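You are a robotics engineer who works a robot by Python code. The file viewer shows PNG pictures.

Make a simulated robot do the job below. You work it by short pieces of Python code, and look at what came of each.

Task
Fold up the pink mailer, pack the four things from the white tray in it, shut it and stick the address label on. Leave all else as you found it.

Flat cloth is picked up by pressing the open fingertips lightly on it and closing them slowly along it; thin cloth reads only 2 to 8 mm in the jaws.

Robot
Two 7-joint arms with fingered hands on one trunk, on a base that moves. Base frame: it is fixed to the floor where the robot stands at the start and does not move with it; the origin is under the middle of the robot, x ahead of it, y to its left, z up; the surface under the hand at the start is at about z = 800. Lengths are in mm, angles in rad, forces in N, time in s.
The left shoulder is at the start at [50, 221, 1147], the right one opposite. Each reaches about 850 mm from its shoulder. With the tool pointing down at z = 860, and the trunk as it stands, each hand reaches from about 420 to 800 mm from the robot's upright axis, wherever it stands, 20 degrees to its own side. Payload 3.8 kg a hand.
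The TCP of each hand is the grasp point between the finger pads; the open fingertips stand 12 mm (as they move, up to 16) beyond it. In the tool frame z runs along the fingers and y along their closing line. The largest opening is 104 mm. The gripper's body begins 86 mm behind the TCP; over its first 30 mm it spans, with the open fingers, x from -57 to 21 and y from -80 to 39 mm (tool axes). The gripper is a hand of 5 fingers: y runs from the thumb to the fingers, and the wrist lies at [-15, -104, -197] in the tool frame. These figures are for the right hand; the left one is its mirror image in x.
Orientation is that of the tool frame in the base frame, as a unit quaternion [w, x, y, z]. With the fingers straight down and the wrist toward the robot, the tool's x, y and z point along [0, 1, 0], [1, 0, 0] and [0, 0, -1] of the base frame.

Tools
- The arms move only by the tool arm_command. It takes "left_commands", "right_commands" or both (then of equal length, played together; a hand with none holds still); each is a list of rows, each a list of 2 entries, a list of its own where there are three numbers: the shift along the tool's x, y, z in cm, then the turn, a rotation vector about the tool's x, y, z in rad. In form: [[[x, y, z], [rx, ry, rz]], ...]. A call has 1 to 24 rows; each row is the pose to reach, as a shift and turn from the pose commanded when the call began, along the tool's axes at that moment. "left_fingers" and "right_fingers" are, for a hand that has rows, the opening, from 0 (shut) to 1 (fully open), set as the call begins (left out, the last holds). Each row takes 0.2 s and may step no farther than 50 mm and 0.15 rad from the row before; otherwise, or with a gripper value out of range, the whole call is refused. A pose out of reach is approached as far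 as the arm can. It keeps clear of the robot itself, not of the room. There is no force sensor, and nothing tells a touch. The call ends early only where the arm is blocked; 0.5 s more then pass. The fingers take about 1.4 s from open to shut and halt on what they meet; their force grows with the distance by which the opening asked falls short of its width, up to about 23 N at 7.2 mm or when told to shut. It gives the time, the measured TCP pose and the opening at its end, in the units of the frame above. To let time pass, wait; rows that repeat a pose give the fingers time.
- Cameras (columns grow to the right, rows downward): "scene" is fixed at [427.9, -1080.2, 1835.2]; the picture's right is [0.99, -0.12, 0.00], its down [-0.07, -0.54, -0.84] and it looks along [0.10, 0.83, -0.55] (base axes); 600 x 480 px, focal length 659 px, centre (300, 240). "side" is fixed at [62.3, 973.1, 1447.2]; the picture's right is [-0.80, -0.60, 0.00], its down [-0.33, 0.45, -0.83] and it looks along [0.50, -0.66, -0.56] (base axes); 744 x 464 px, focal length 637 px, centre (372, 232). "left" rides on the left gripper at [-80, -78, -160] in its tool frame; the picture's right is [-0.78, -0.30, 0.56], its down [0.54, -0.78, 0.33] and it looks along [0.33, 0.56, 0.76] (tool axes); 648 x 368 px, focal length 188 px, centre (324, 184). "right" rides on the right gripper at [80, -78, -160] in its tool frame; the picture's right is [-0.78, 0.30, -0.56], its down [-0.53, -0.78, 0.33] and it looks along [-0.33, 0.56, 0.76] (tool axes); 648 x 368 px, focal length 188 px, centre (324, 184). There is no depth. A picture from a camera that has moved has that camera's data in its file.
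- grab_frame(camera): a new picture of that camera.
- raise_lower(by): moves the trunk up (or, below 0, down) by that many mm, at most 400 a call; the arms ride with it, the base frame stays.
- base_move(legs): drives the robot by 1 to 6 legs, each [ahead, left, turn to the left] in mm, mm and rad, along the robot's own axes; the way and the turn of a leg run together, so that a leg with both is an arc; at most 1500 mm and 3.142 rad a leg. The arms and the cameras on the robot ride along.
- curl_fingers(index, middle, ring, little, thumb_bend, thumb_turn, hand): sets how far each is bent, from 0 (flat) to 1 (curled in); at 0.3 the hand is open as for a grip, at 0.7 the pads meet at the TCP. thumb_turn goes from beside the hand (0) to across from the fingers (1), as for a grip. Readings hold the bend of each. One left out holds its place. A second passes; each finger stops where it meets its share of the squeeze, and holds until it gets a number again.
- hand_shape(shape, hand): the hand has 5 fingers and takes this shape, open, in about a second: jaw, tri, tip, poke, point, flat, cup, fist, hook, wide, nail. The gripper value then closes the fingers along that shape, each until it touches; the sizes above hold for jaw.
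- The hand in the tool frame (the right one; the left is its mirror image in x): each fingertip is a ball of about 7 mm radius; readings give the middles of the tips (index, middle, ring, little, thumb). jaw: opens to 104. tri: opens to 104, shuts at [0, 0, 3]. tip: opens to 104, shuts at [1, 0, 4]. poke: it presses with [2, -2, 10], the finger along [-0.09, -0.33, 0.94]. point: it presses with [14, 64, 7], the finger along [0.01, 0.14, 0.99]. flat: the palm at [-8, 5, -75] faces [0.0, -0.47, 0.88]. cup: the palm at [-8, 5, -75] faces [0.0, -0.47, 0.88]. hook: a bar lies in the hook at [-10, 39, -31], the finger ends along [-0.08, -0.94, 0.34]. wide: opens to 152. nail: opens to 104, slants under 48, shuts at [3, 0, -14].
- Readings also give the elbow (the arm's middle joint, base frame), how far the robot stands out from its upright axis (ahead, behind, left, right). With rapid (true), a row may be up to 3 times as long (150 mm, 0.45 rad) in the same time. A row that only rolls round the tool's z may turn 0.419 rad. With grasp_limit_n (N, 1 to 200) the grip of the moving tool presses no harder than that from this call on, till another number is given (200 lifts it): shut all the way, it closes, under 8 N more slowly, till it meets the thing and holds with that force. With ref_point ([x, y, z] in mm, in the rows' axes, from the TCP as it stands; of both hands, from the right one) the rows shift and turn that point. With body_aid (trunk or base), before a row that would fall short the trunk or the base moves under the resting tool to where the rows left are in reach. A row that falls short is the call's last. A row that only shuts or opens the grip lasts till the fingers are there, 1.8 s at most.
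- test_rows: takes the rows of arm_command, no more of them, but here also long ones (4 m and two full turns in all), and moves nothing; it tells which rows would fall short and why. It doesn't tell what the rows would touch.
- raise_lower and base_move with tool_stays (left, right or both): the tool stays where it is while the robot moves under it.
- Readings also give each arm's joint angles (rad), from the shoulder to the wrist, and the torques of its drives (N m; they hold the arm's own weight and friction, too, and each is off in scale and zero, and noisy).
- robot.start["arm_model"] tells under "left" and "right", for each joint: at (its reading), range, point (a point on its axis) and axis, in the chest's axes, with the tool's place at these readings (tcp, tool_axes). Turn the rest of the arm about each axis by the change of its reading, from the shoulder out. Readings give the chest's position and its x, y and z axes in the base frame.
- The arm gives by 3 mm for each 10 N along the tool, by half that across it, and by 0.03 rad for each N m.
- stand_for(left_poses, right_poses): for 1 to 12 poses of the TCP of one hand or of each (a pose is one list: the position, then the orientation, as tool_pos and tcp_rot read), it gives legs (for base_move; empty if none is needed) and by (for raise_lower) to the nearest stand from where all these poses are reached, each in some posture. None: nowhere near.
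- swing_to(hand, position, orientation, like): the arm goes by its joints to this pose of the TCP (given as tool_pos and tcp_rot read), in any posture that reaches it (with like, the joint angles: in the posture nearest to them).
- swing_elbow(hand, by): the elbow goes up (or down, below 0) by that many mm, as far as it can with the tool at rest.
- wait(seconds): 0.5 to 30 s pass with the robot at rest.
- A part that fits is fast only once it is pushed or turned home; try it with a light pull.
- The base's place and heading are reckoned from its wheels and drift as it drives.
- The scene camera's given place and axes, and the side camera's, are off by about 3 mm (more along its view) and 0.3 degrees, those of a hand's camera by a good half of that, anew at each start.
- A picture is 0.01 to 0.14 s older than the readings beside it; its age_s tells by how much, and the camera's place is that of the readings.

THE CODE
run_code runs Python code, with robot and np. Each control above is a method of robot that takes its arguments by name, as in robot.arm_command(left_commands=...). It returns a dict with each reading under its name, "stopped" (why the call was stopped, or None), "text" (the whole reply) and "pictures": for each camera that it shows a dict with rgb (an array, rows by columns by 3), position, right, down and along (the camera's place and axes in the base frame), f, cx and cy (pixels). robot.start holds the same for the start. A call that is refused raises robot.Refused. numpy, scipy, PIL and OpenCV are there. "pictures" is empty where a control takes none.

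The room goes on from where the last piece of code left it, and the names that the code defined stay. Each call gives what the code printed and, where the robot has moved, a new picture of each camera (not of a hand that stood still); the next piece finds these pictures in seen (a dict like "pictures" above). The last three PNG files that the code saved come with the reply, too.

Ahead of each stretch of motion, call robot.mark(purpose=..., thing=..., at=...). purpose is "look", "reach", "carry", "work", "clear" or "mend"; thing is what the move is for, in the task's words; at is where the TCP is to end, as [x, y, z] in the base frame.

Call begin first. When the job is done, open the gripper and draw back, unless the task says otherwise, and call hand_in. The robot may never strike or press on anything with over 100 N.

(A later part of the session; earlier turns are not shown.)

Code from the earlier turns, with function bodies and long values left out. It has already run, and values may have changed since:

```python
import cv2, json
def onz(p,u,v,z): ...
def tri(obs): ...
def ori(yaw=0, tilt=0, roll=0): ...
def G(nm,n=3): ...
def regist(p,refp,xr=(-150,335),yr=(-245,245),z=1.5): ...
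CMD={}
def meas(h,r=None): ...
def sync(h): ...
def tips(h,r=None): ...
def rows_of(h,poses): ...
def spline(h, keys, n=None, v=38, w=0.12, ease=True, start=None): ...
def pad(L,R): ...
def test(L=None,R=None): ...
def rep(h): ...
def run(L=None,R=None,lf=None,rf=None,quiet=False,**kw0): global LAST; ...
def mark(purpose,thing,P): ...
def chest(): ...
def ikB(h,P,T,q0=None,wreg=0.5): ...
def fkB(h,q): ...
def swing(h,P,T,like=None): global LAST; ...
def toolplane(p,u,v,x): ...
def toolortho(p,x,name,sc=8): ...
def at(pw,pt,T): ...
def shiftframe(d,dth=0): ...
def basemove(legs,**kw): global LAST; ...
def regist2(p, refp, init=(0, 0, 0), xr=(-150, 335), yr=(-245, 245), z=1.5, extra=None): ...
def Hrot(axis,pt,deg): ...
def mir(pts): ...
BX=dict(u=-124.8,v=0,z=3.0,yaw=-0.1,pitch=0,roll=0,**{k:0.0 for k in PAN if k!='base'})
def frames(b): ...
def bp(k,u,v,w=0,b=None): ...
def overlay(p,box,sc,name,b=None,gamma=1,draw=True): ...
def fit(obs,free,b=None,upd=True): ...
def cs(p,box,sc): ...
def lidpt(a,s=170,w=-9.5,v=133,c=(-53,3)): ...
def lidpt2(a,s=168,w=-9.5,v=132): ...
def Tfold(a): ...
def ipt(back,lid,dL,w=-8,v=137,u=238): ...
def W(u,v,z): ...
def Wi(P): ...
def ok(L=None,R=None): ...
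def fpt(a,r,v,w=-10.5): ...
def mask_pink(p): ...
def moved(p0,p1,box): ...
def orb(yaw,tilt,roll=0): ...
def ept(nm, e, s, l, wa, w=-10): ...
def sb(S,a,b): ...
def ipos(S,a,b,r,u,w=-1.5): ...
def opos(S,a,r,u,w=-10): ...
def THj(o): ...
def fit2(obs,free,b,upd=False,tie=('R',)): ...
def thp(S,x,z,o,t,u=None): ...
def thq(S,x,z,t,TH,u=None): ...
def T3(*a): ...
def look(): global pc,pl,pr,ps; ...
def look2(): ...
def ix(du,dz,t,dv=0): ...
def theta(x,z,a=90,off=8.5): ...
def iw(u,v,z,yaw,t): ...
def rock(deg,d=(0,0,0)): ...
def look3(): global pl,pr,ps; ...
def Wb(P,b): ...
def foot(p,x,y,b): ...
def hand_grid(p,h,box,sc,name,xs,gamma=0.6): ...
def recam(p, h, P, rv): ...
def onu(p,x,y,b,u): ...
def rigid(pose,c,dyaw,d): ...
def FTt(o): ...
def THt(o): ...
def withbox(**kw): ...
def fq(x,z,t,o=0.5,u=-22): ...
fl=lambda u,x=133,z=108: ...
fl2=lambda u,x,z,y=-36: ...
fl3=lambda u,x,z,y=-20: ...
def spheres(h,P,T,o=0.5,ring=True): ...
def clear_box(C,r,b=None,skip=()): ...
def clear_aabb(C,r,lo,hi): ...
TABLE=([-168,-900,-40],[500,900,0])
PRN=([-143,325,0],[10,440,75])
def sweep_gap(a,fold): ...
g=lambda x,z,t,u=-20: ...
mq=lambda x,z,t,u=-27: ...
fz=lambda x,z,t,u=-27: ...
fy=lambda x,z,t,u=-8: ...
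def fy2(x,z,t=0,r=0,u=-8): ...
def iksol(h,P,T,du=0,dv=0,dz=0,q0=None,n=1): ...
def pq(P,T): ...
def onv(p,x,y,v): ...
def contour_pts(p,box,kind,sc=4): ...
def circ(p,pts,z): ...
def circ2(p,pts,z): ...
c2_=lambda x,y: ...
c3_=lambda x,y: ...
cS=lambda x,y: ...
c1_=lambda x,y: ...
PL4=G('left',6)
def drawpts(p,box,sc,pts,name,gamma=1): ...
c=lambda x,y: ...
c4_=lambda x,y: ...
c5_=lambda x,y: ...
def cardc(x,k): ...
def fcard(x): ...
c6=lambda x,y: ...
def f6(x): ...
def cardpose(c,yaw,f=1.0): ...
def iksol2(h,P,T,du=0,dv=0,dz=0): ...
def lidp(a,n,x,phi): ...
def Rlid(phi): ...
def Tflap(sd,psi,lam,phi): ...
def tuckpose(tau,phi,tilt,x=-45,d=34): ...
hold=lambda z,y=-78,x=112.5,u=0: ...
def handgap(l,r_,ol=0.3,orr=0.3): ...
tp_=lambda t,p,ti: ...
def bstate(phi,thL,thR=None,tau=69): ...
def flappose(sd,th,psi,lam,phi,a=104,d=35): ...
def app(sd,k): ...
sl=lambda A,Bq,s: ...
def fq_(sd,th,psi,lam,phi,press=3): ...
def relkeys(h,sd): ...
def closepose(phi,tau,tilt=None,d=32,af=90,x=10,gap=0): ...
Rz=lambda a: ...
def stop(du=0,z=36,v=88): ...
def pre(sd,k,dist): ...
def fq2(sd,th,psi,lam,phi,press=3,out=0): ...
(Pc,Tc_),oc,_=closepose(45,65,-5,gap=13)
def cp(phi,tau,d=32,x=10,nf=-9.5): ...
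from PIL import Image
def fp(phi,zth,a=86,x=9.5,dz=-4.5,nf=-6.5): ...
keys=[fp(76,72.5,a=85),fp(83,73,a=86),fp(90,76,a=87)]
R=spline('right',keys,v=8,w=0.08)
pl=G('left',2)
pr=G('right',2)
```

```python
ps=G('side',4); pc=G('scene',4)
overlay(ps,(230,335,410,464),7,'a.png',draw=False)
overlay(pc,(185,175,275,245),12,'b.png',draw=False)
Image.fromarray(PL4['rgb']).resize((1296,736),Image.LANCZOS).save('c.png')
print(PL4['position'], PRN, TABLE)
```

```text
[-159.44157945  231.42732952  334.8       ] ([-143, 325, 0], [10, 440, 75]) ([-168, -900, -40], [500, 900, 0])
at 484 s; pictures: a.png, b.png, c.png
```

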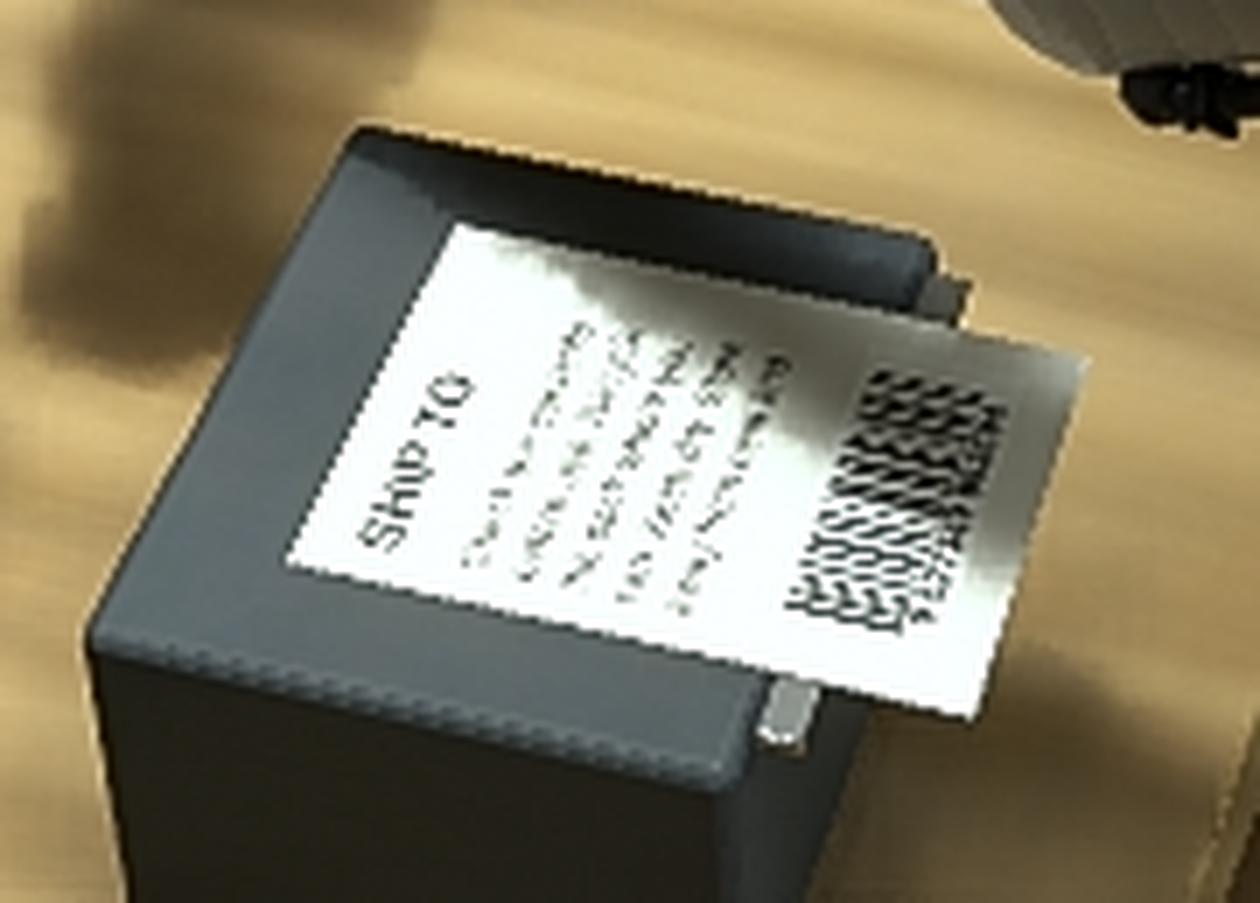

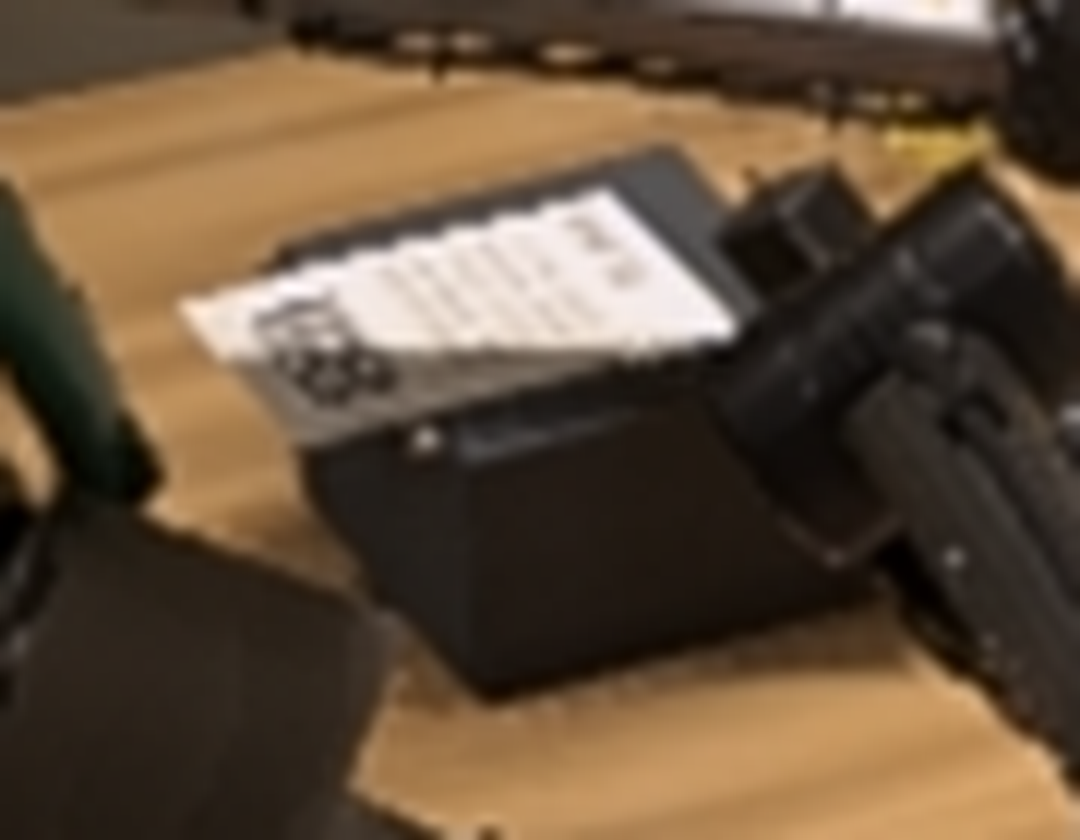

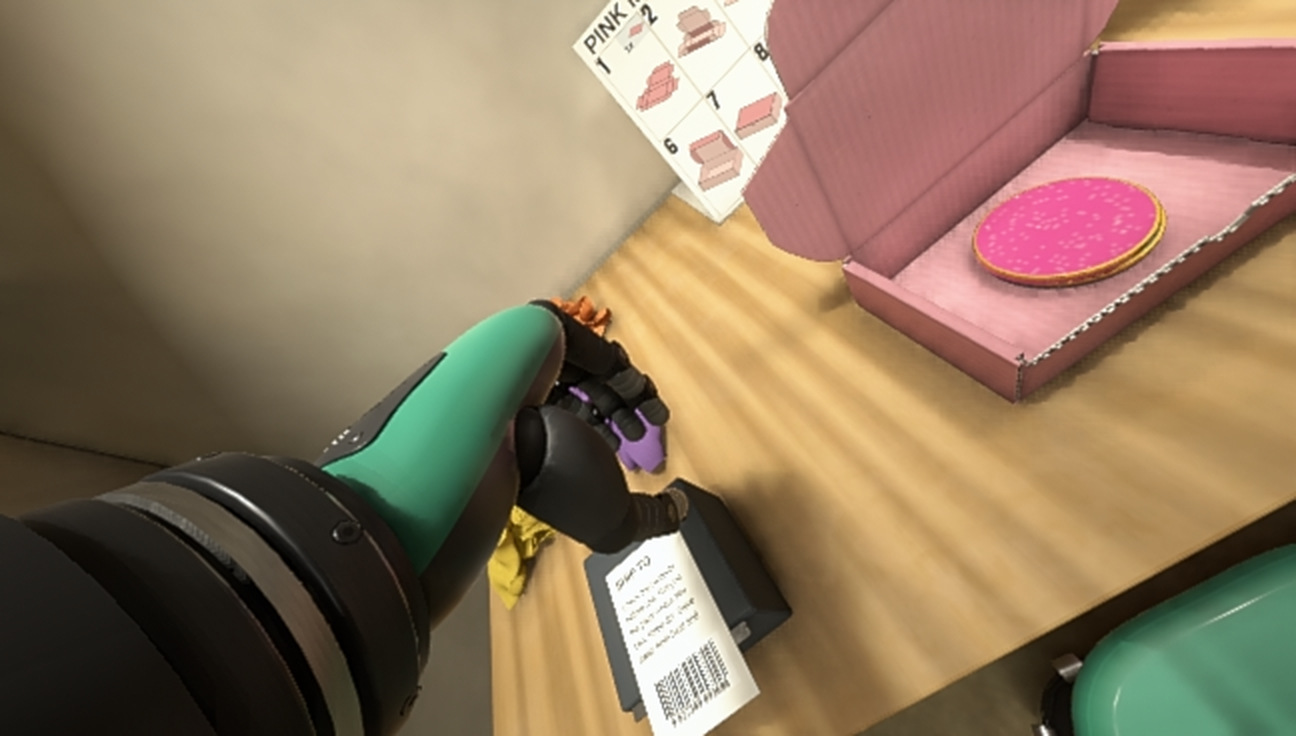

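```python
sx=lambda x,y:(ps,230+x/7,335+y/7)
cx_=lambda x,y:(pc,185+x/12,175+y/12)
lx=lambda x,y:(PL4,x/2,y/2)
LC={}
LC['nearR']=tri([sx(1092,357),cx_(305,450),lx(759,693)])
LC['nearL']=tri([sx(975,720),cx_(178,305)])
LC['farL']=tri([sx(284,563),cx_(607,187),lx(606,575)])
LC['farR']=tri([sx(457,223),cx_(742,335)])
for k,v in LC.items(): print(k,v)
print('bar L',tri([sx(780,745),lx(635,722)]),'bar R',tri([sx(968,283),cx_(422,440),lx(750,632)]))
for z in (70,73,76):
    print(z,[np.round(onz(*sx(*q),z),1) for q in [(1092,357),(975,720),(284,563),(457,223)]])
```

```text
nearR (array([-138.06129235,  347.40069487,   76.20186063]), [array([-1.3, -0.6]), array([-0.1,  0.1]), array([0.4, 1.2])])
nearL (array([-145.44326021,  425.34817184,   77.44512134]), [array([-0.6, -0.3]), array([-0.2,  0. ])])
farL (array([-29.36494964, 431.84260212,  77.57094865]), [array([-0.4, -1.5]), array([0.5, 0.7]), array([-1.3,  1.9])])
farR (array([-24.26663531, 355.14926565,  76.22651534]), [array([-0.3, -0.2]), array([-0.1,  0. ])])
bar L (array([-118.07130426,  437.21270191,   73.59817398]), [array([0., 0.]), array([-0. , -0.1])]) bar R (array([-112.20287954,  337.62838852,   76.45446317]), [array([-1.3, -1.3]), array([-0.2,  0.5]), array([-0.5,  1.3])])
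70 [array([-138. ,  342.4,   70. ]), array([-144.2,  420.1,   70. ]), array([-27.2, 428.2,  70. ]), array([-21.8, 350. ,  70. ])]
73 [array([-138.9,  345. ,   73. ]), array([-145. ,  422.3,   73. ]), array([-28.5, 430.4,  73. ]), array([-23.2, 352.6,  73. ])]
76 [array([-139.7,  347.6,   76. ]), array([-145.8,  424.5,   76. ]), array([-29.9, 432.5,  76. ]), array([-24.6, 355.1,  76. ])]
at 484 s; pictures: none, as the robot has not moved
```

```python
LY=3.7
Pk=np.array([-129.,387.1,76.5])
for du in (0,-80,-160,-240):
  for dz in (0,-70):
    s=''
    for nm,P,T in [('pick85',Pk,ori(LY,85)),('pick75',Pk,ori(LY,75)),('pre',Pk+[-45,-3,5],ori(LY,80)),('pl55',W(-38,0,85),orb(0,55)),('pl70',W(-38,0,110),orb(0,70))]:
        q,e,m=iksol2('left',P,T,du,0,dz); s+=f' | {nm} e{e:.0f} m{m:.2f}'
    print(du,dz,s)
```

```text
0 0  | pick85 e0 m0.25 | pick75 e0 m0.28 | pre e0 m0.14 | pl55 e0 m0.60 | pl70 e0 m0.72
0 -70  | pick85 e0 m0.13 | pick75 e0 m0.26 | pre e0 m0.07 | pl55 e0 m0.40 | pl70 e0 m0.49
-80 0  | pick85 e0 m0.49 | pick75 e0 m0.56 | pre e0 m0.37 | pl55 e0 m0.75 | pl70 e0 m0.68
-80 -70  | pick85 e0 m0.36 | pick75 e0 m0.46 | pre e0 m0.28 | pl55 e0 m0.57 | pl70 e0 m0.66
-160 0  | pick85 e0 m0.72 | pick75 e0 m0.89 | pre e0 m0.66 | pl55 e0 m0.62 | pl70 e0 m0.59
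-160 -70  | pick85 e0 m0.82 | pick75 e0 m0.71 | pre e0 m0.51 | pl55 e0 m0.65 | pl70 e0 m0.66
-240 0  | pick85 e0 m0.90 | pick75 e0 m1.09 | pre e0 m1.02 | pl55 e0 m0.59 | pl70 e0 m0.54
-240 -70  | pick85 e0 m0.99 | pick75 e0 m0.94 | pre e0 m0.86 | pl55 e0 m0.70 | pl70 e0 m0.63
at 484 s; pictures: none, as the robot has not moved
```

```python
BX.update(u=6.5,lid=90+90-BX['back'],tuck=83)
PRN=([-146,325,0],[10,450,78])
P0,T0=CMD['left']
T1=ori(0,45)
Lk=[(P0-55*T0[:,2],T0),(np.array([70,230,140.]),sl(T0,T1,0.4)),(np.array([20,335,175.]),T1)]
L=spline('left',Lk,v=36,w=0.13)
print(len(L))
for P,T in L:
    C,r=spheres('left',P,T,0.65)
    print(np.round(P),clear_box(C,r,BX,()),clear_aabb(C,r,*PRN))
Pr,Tr=CMD['right']
R=spline('right',[(Pr+[0,0,26],Tr)],n=6)
print(ok(L,R))
```

```text
14
[ 68. 126.  53.] (np.float64(7.41339298491522), 'back', 0) (64.3, 20)
[ 79. 147.  76.] (np.float64(24.83062363908953), 'back', 0) (88.3, 19)
[ 79. 167.  94.] (np.float64(44.60521614554801), 'oL', 0) (91.0, 19)
[ 77. 186. 110.] (np.float64(67.48388117930575), 'oL', 0) (98.3, 19)
[ 75. 203. 124.] (np.float64(90.32903817729782), 'oL', 0) (98.6, 17)
[ 72. 221. 135.] (np.float64(111.88676856736573), 'oL', 0) (94.0, 16)
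[ 68. 238. 144.] (np.float64(131.84183484293425), 'oL', 0) (86.7, 16)
[ 64. 254. 151.] (np.float64(151.41900531282866), 'oL', 0) (79.5, 15)
[ 58. 271. 158.] (np.float64(167.36769726827904), 'sL', 15) (71.7, 15)
[ 50. 287. 165.] (np.float64(181.98156708123426), 'sL', 15) (65.7, 15)
[ 42. 302. 170.] (np.float64(196.08117284320883), 'oL', 15) (61.9, 15)
[ 32. 317. 173.] (np.float64(209.57924538374445), 'sL', 15) (59.8, 15)
[ 24. 329. 175.] (np.float64(212.16433964772867), 'oL', 21) (58.9, 15)
[ 20. 335. 175.] (np.float64(208.12646542388214), 'oL', 21) (58.2, 15)
True
at 484 s; pictures: scene, side
```

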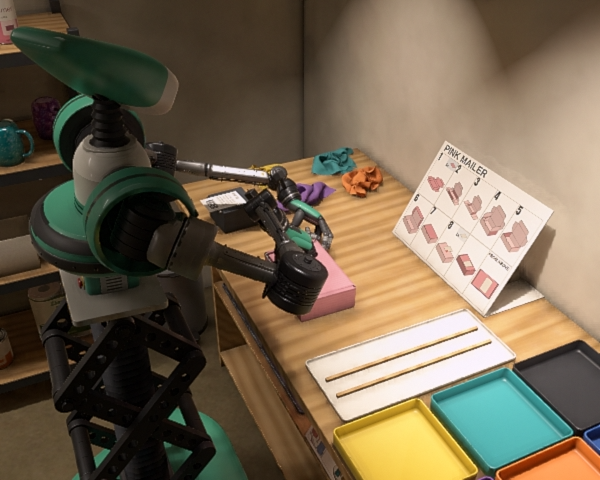

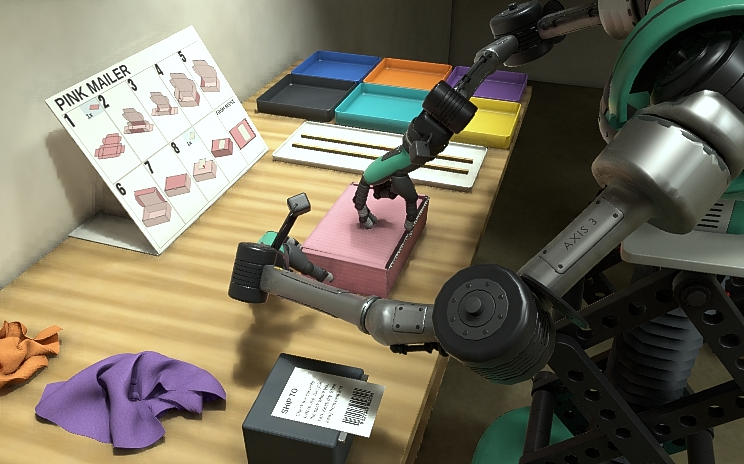

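```python
mark('clear','pink mailer lid',R[-1][0])
run(None,R)
pl=G('left',2)
overlay(pl,(230,60,600,368),3.3,'a.png',draw=False)
overlay(pl,(400,180,520,340),6,'b.png',b=dict(bstate(90,87,tau=85),u=6.5))
```

```text
EXTRA ["right joints allow a turn about the tool's z of: [1.745, -4.014]"]
right P [-36.5   9.4  99.4] err [0.7 0.5 1.8] rot [-0.    -0.005  0.   ] w 50.0 elbow [-169. -334.  307.]
   q [1.203, 0.485, -1.506, 2.0, 0.625, -1.557, 1.489] tau [15.01, -0.78, 9.63, 2.85, -0.47, 0.15, 0.19]
   tips tool [[9.2, 32.1, 4.9], [-8.6, 32.8, 3.8], [-25.4, -6.9, -55.1], [-37.0, -7.9, -62.5], [-0.2, -33.1, 3.2]]
   index [-5.1 18.7 91.1] thumb [-69.7   9.   99.7]
at 486 s; pictures: scene, right, side, a.png, b.png
```

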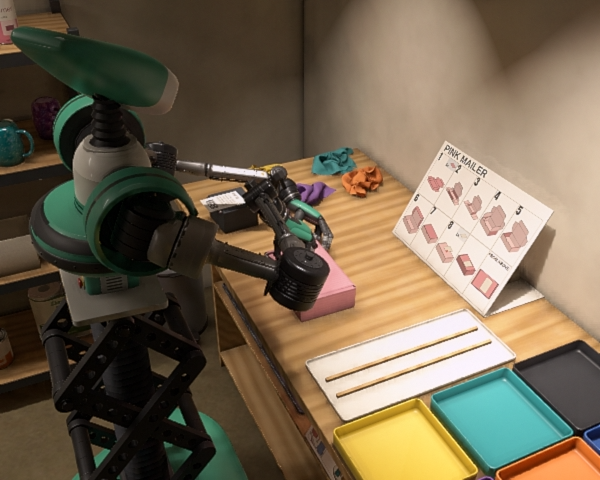

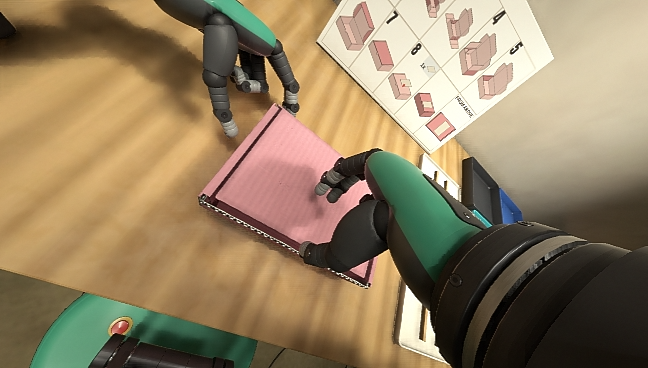

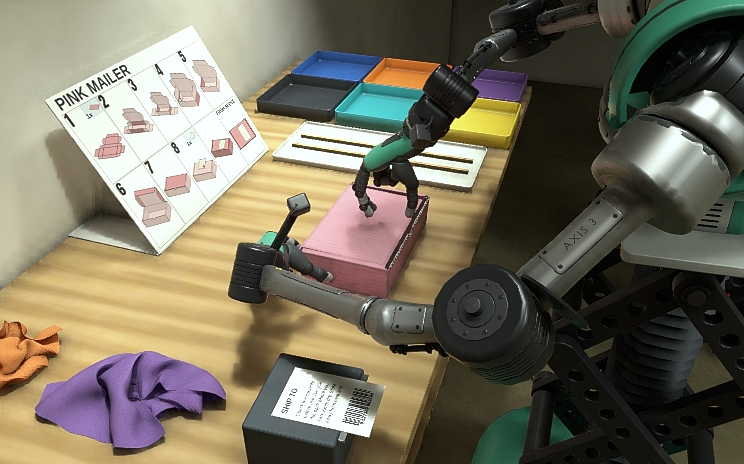

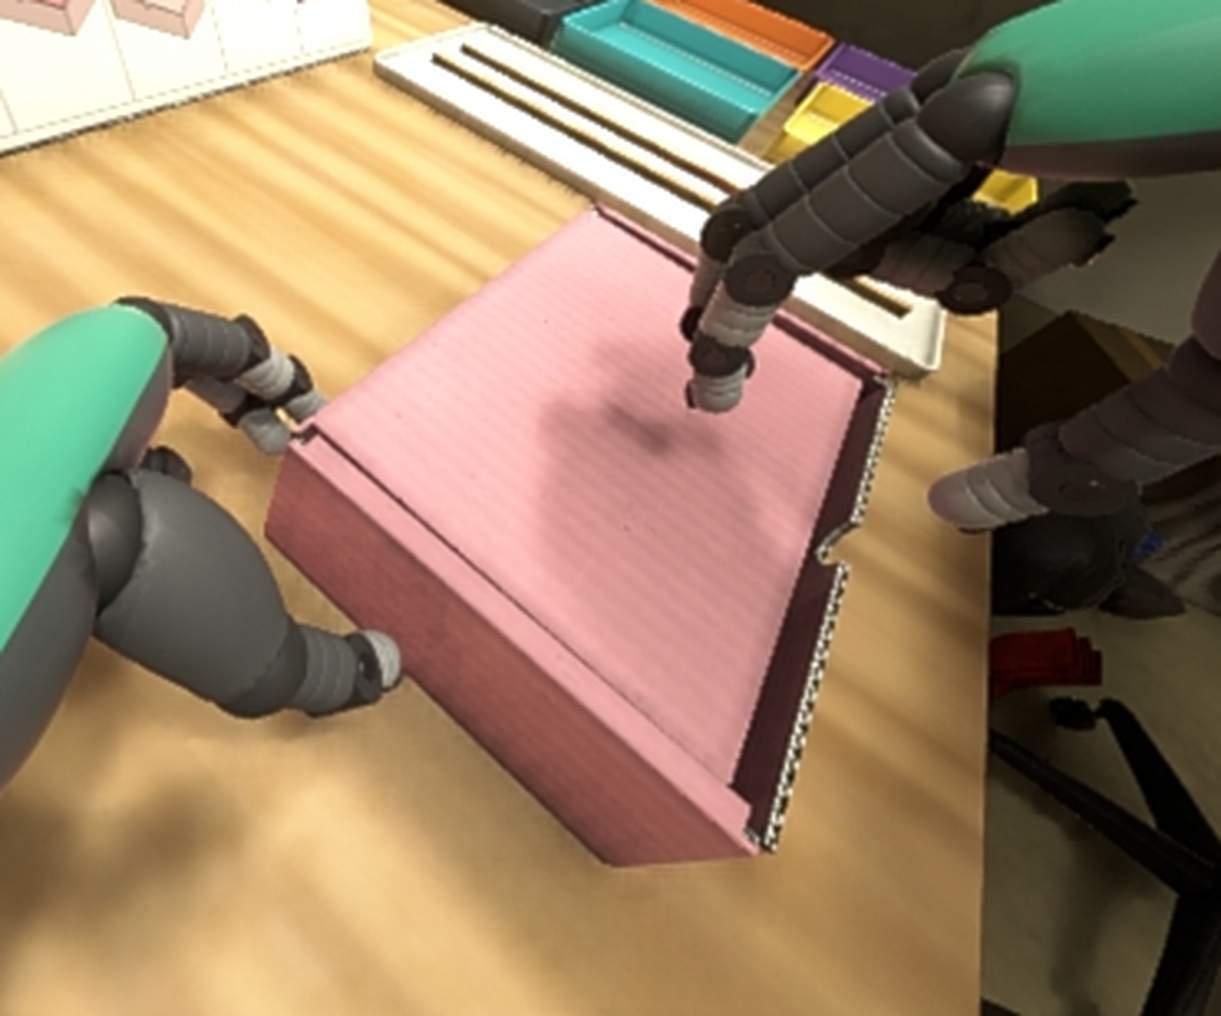

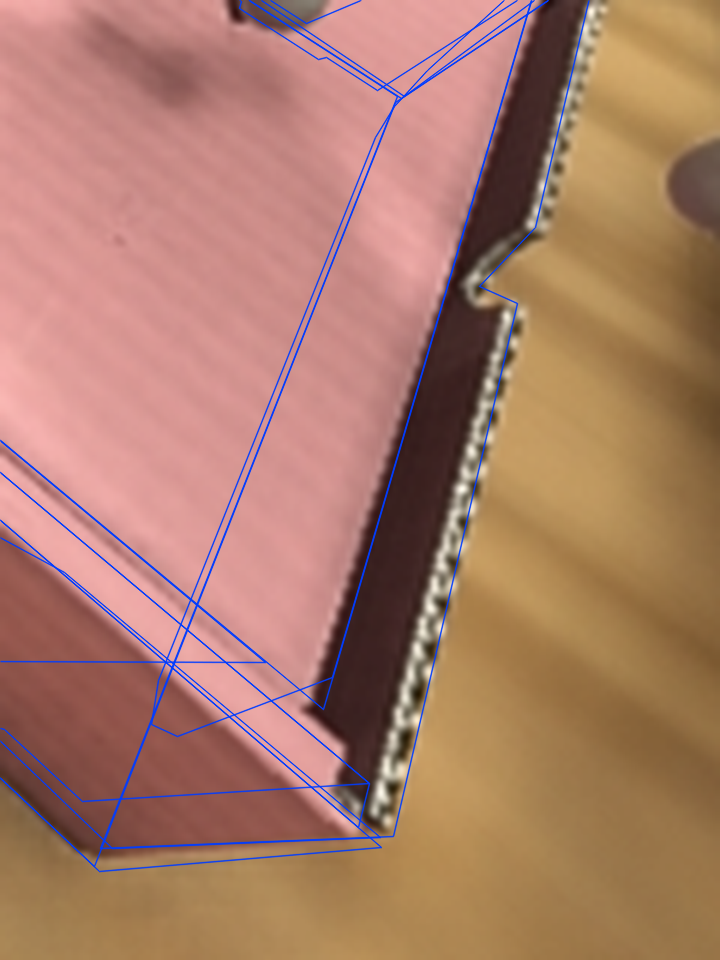

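```python
BX.update(u=7.3,lid=91+90-BX['back'])
Pr,Tr=CMD['right']
Tp=ori(35,10)
R=spline('right',[(Pr+[5,-30,35],sl(Tr,Tp,0.15)),(np.array([40,-170,170.]),Tp)],n=len(L))
print(len(L),len(R),ok(L,R))
mark('reach','address label',Pk)
run(L,R,lf=0.42,rf=0.42)
basemove([[-160,0,0]])
pl=G('left',2)
Image.fromarray(pl['rgb']).resize((1296,736),Image.LANCZOS).save('a.png')
```

```text
14 14 True
EXTRA ["left joints allow a turn about the tool's z of: [0.524, -1.571]", "right joints allow a turn about the tool's z of: [2.443, -3.316]"]
left P [ 21.4 335.1 172.7] err [ 1.4  0.1 -2.3] rot [-0.007  0.003 -0.   ] w 44.4 elbow [-430.  513.  399.]
   q [1.759, 1.693, -2.334, 2.264, -0.796, -0.724, 2.133] tau [6.02, -1.9, 5.1, 2.48, -1.06, -0.33, 0.12]
   tips tool [[-9.1, 29.2, 3.6], [9.3, 29.1, 4.1], [24.9, -6.8, -55.0], [36.2, -8.0, -60.0], [-0.3, -30.0, 3.2]]
   index [ 44.7 326.1 190.8] thumb [  2.4 334.6 149.3]
right P [  39.9 -169.2  172.1] err [-0.1  0.8  2.1] rot [-0.002 -0.004 -0.   ] w 43.0 elbow [-299. -489.  386.]
   q [1.314, 1.237, -1.438, 2.094, 1.1, -0.689, 0.396] tau [11.94, 2.15, 10.68, 1.13, -0.19, 0.89, 0.27]
   tips tool [[7.9, 29.2, 3.3], [-9.6, 28.3, 4.2], [-25.4, -6.9, -55.1], [-36.0, -8.0, -62.1], [-0.8, -29.9, 2.3]]
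   index [  59.4 -145.9  174. ] thumb [  16.6 -186.5  164.6]
stopped None base [-608.5   -1.7] -0.06
left P [-139.7  333.   174.8] err [-1.3  1.  -0.2] rot [-0.004 -0.    -0.001] w 44.4 elbow [-590.  511.  401.]
   q [1.759, 1.691, -2.335, 2.264, -0.799, -0.728, 2.133] tau [6.06, -1.51, 4.54, 2.38, -1.19, -0.43, 0.22]
   tips tool [[-9.1, 29.2, 3.6], [9.3, 29.1, 4.1], [24.9, -6.8, -55.0], [36.2, -8.0, -60.0], [-0.3, -30.0, 3.2]]
   index [-116.6  323.9  192.9] thumb [-158.7  332.6  151.3]
right P [-122.7 -171.7  171.9] err [-3.3  1.3  1.9] rot [-0.001 -0.003  0.002] w 43.0 elbow [-463. -489.  386.]
   q [1.314, 1.237, -1.44, 2.094, 1.1, -0.688, 0.396] tau [12.47, 2.78, 10.72, 1.69, -0.19, 0.86, 0.28]
   tips tool [[7.9, 29.2, 3.3], [-9.6, 28.3, 4.2], [-25.4, -6.9, -55.1], [-36.0, -8.0, -62.1], [-0.8, -29.9, 2.3]]
   index [-103.2 -148.4  173.8] thumb [-146.1 -189.   164.4]
at 494 s; pictures: scene, right, left, side, a.png
```

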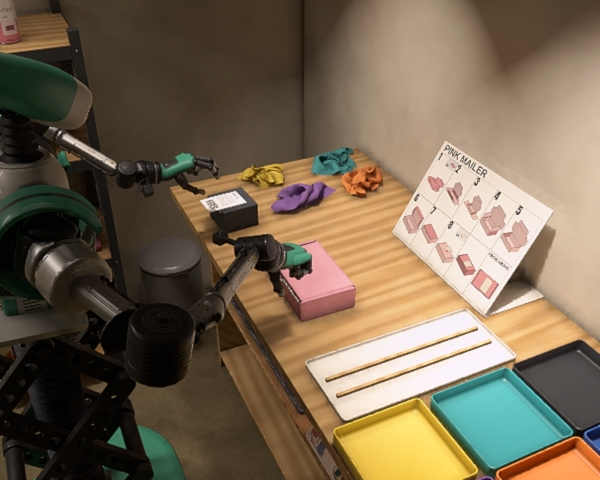

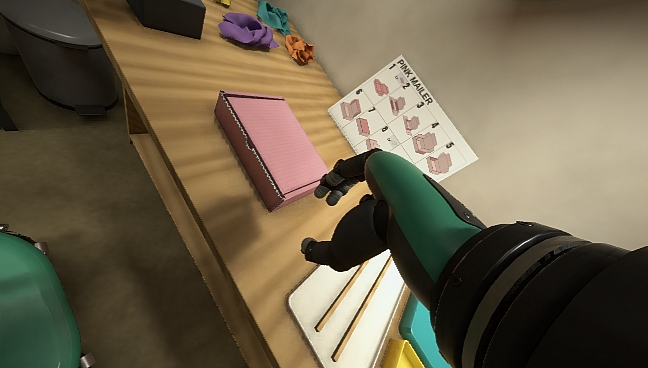

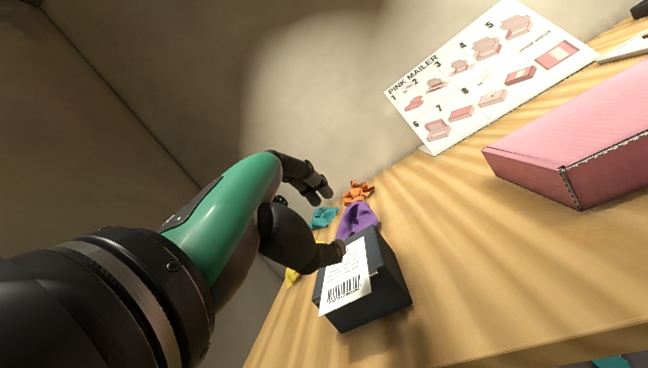

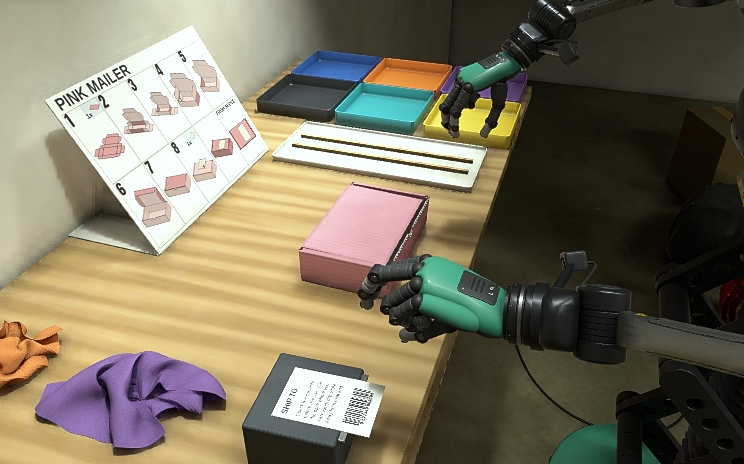

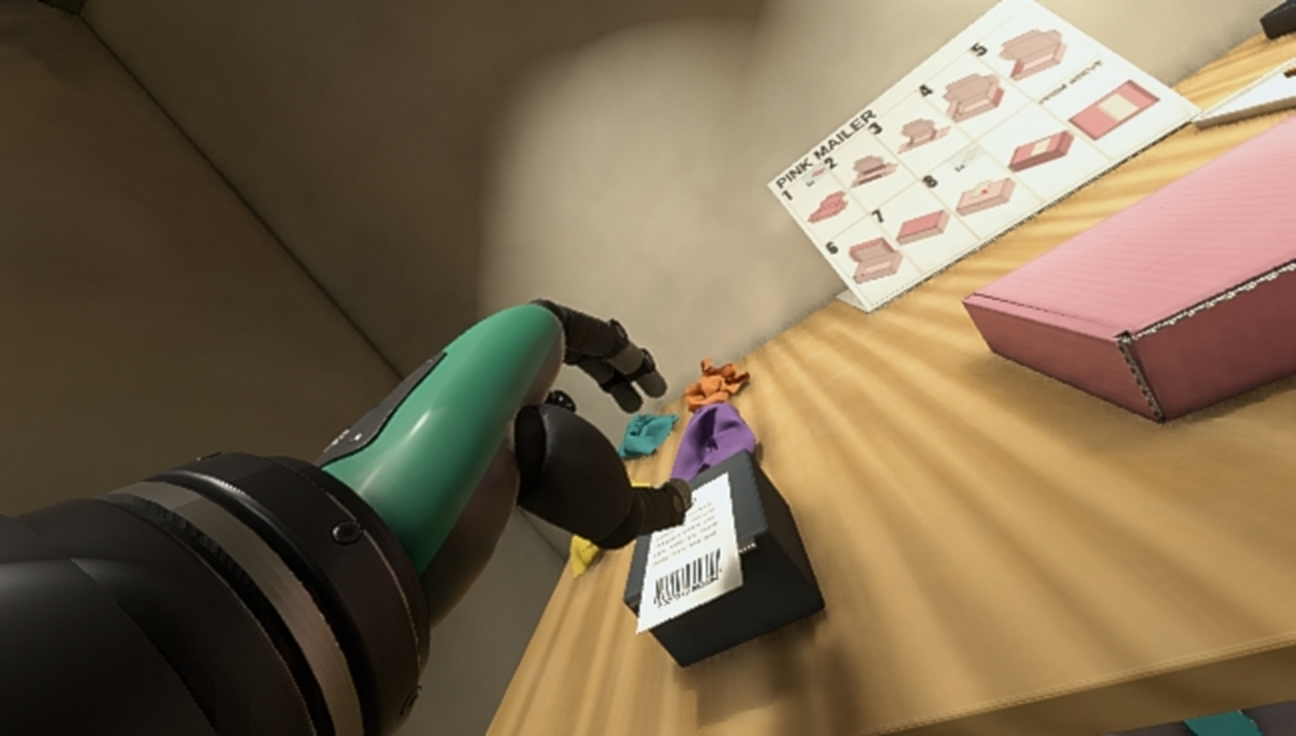

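```python
pl=G('left',4); PL5=pl; ps=G('side',4); pc=G('scene',4)
pts=[LC[k][0] for k in ('nearR','nearL','farL','farR')]
drawpts(pl,(300,215,420,340),8,pts,'a.png',1)
overlay(pl,(380,0,620,160),5,'b.png',draw=False)
print(pl['position'])
```

```text
[-308.02117426  255.19272468  235.        ]
at 494 s; pictures: a.png, b.png
```

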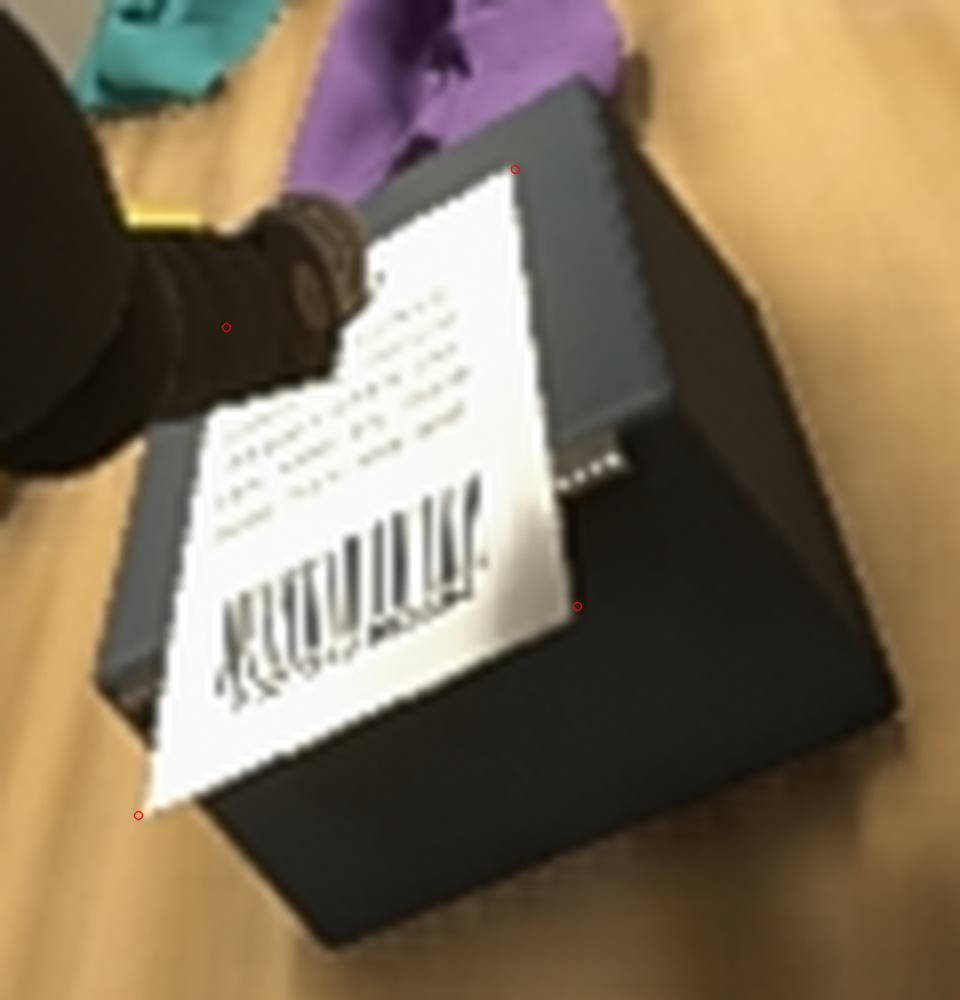

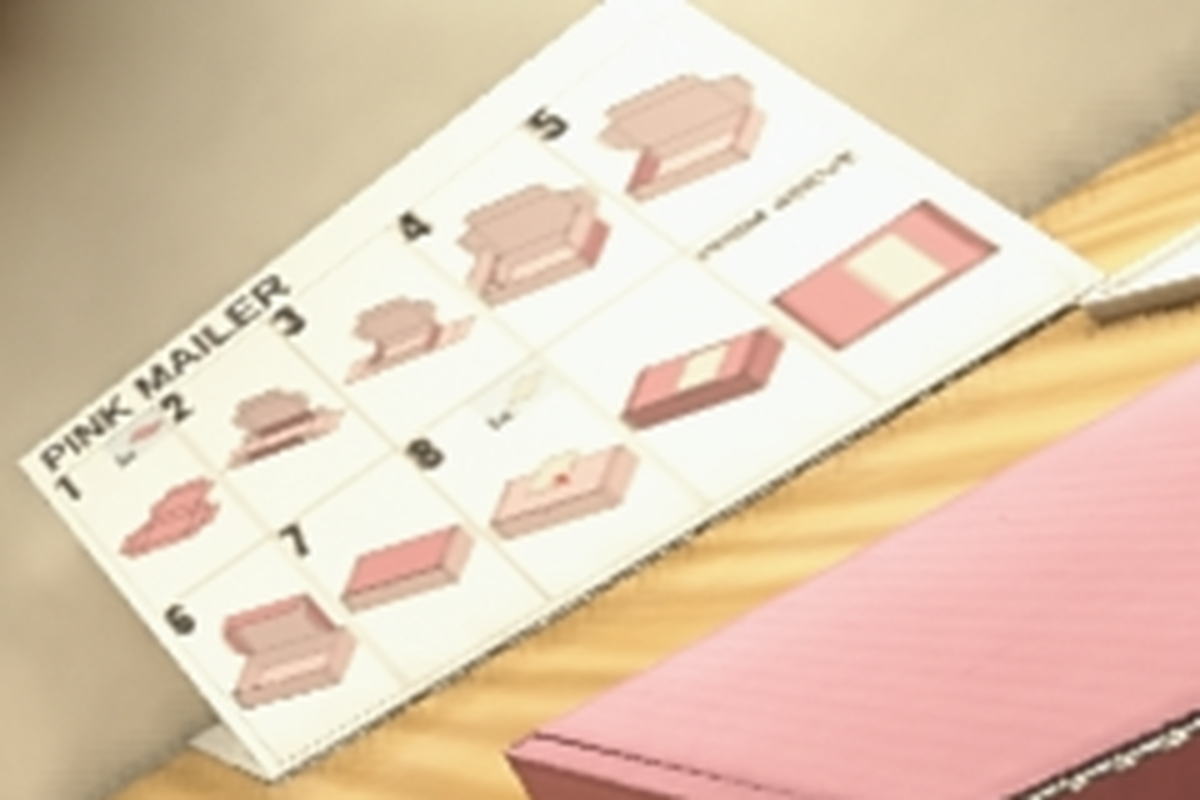

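```python
overlay(ps,(165,105,270,190),11,'a.png',draw=False,gamma=1.6)
overlay(pc,(430,235,530,310),11,'b.png',draw=False,gamma=1.6)
overlay(pr,(385,65,500,150),10,'c.png',draw=False,gamma=1.6)
```

```text
at 494 s; pictures: a.png, b.png, c.png
```

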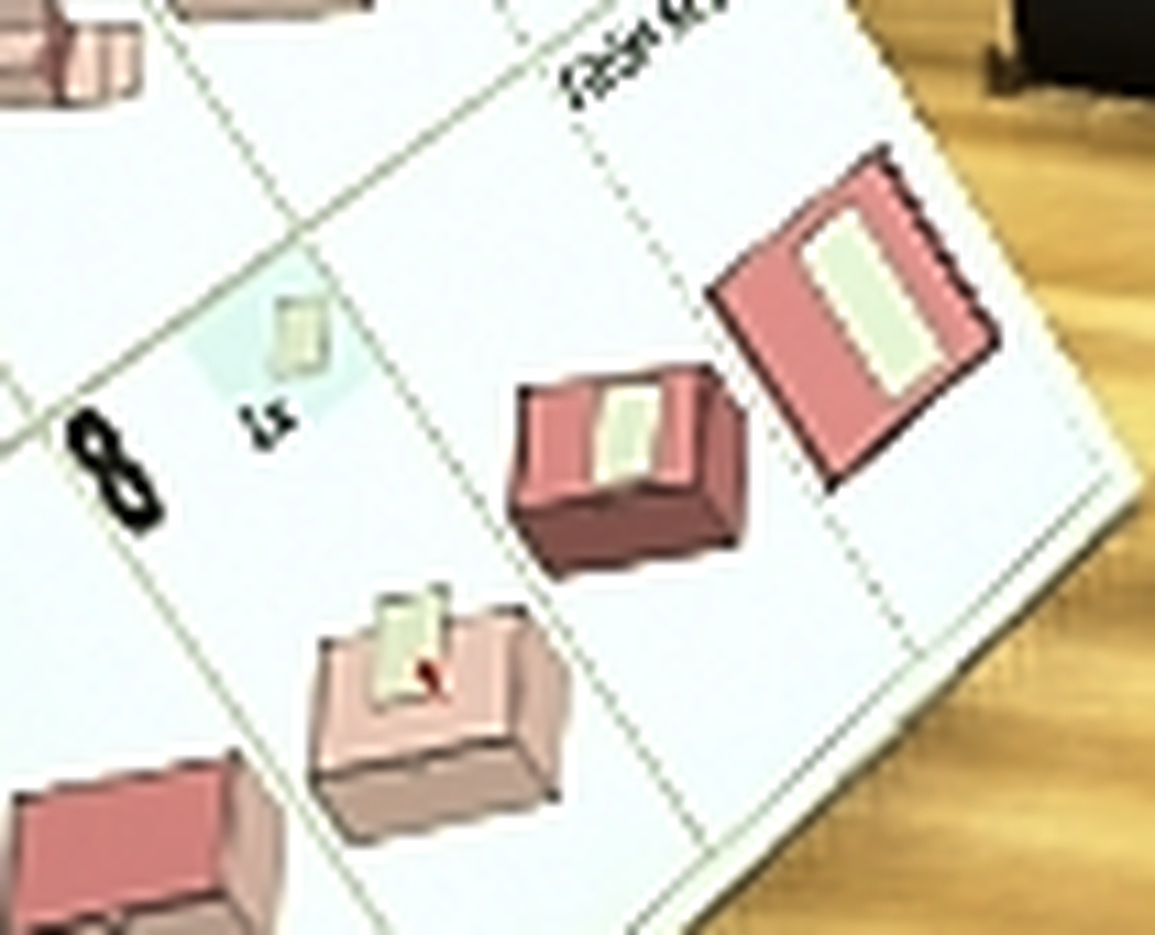

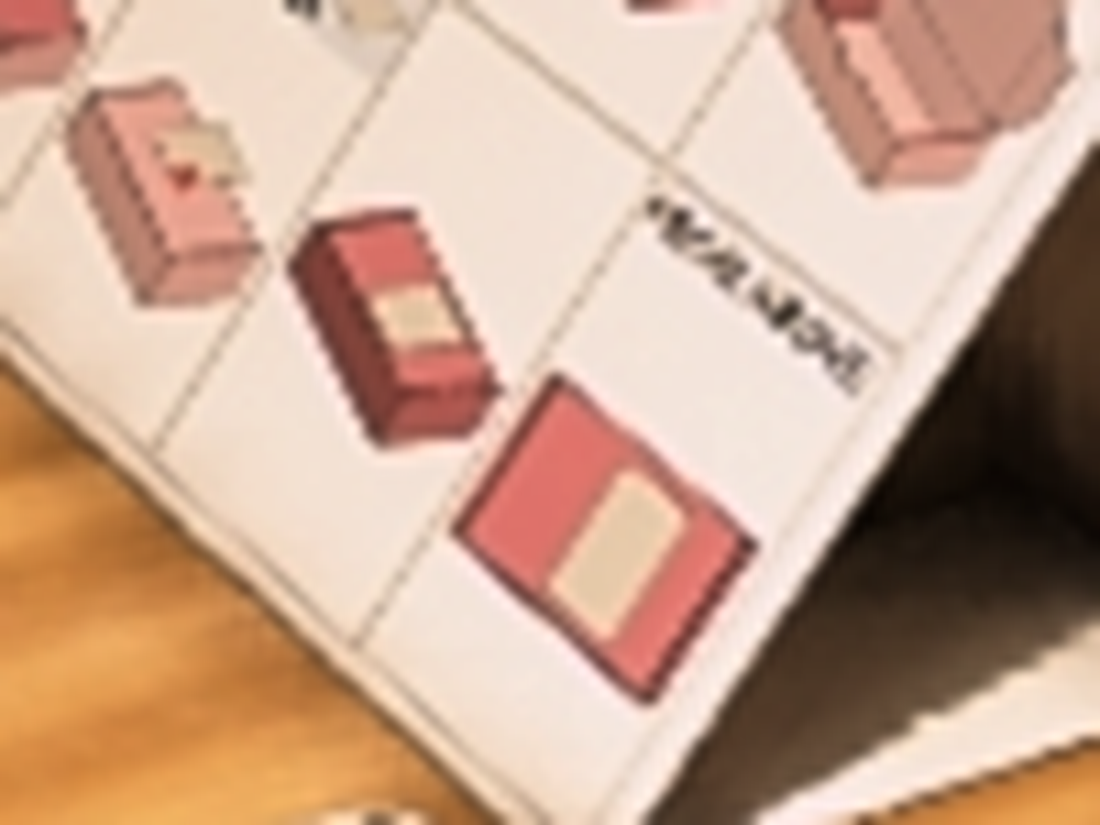

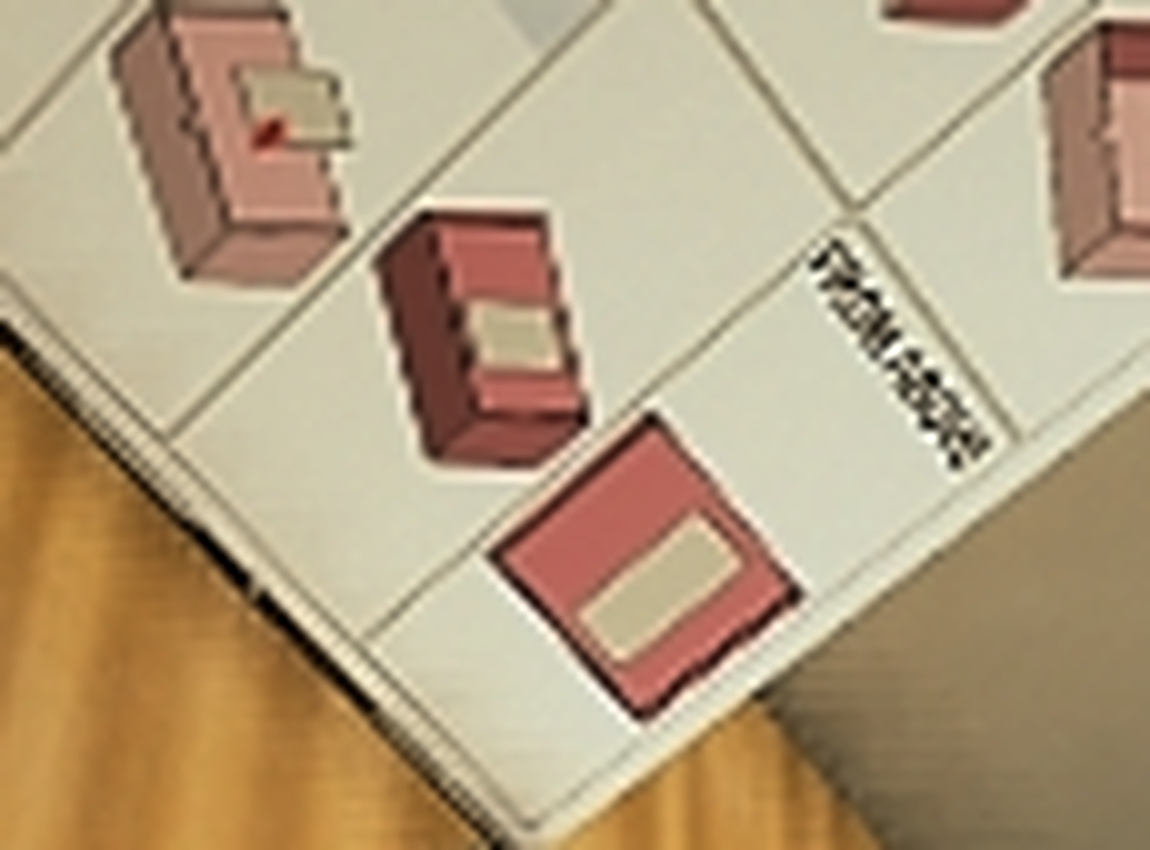

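```python
def rect(p,box,sc,c4,pad_=30,k=3):
    src=np.float32([[box[0]+x/sc-0.5,box[1]+y/sc-0.5] for x,y in c4])
    dst=np.float32([[pad_,pad_],[pad_+232,pad_],[pad_+232,pad_+150],[pad_,pad_+150]])*k
    H=cv2.getPerspectiveTransform(src,dst)
    return cv2.warpPerspective(p['rgb'],H,((232+2*pad_)*k,(150+2*pad_)*k),flags=cv2.INTER_CUBIC)
ims=[rect(ps,(165,105),11,[(705,290),(885,145),(1003,340),(830,492)]),
     rect(pc,(430,235),11,[(555,370),(760,543),(650,707),(450,530)]),
     rect(pr,(385,65),10,[(652,408),(805,597),(642,722),(486,555)]),
     rect(pl,(380,0),5,[(770,300),(926,198),(1000,247),(836,352)])]
out=np.vstack([np.hstack(ims[:2]),np.hstack(ims[2:])]); Image.fromarray(out).resize((1314,945)).save('a.png')
for im in ims:
    g=im[...,1].astype(float)
    pr_=g[3*75:3*135].mean(0); pc_=None
    lo=np.median(pr_[3*50:3*100]); hi=np.median(pr_[3*150:3*190]); m=(lo+hi)/2
    xs=np.where(pr_[3*45:3*245]>m)[0]+3*45
    x0,x1=xs.min()/3-30,xs.max()/3-30
    col=g[:,int(3*(30+x0+15)):int(3*(30+x1-15))].mean(1)
    ys=np.where(col[3*36:3*174]>m)[0]+3*36
    print(round(x0,1),round(x1,1),'centre right of middle',round((x0+x1)/2-116,1),'width',round(x1-x0,1),'y',np.round([ys.min()/3-30,ys.max()/3-30],1))
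```

```text
99.7 170.0 centre right of middle 18.8 width 70.3 y [ 17.7 132. ]
100.0 171.3 centre right of middle 19.7 width 71.3 y [ 18.7 135.3]
99.7 170.3 centre right of middle 19.0 width 70.7 y [ 19.  133.3]
96.0 169.0 centre right of middle 16.5 width 73.0 y [ 19. 136.]
at 494 s; pictures: a.png
```

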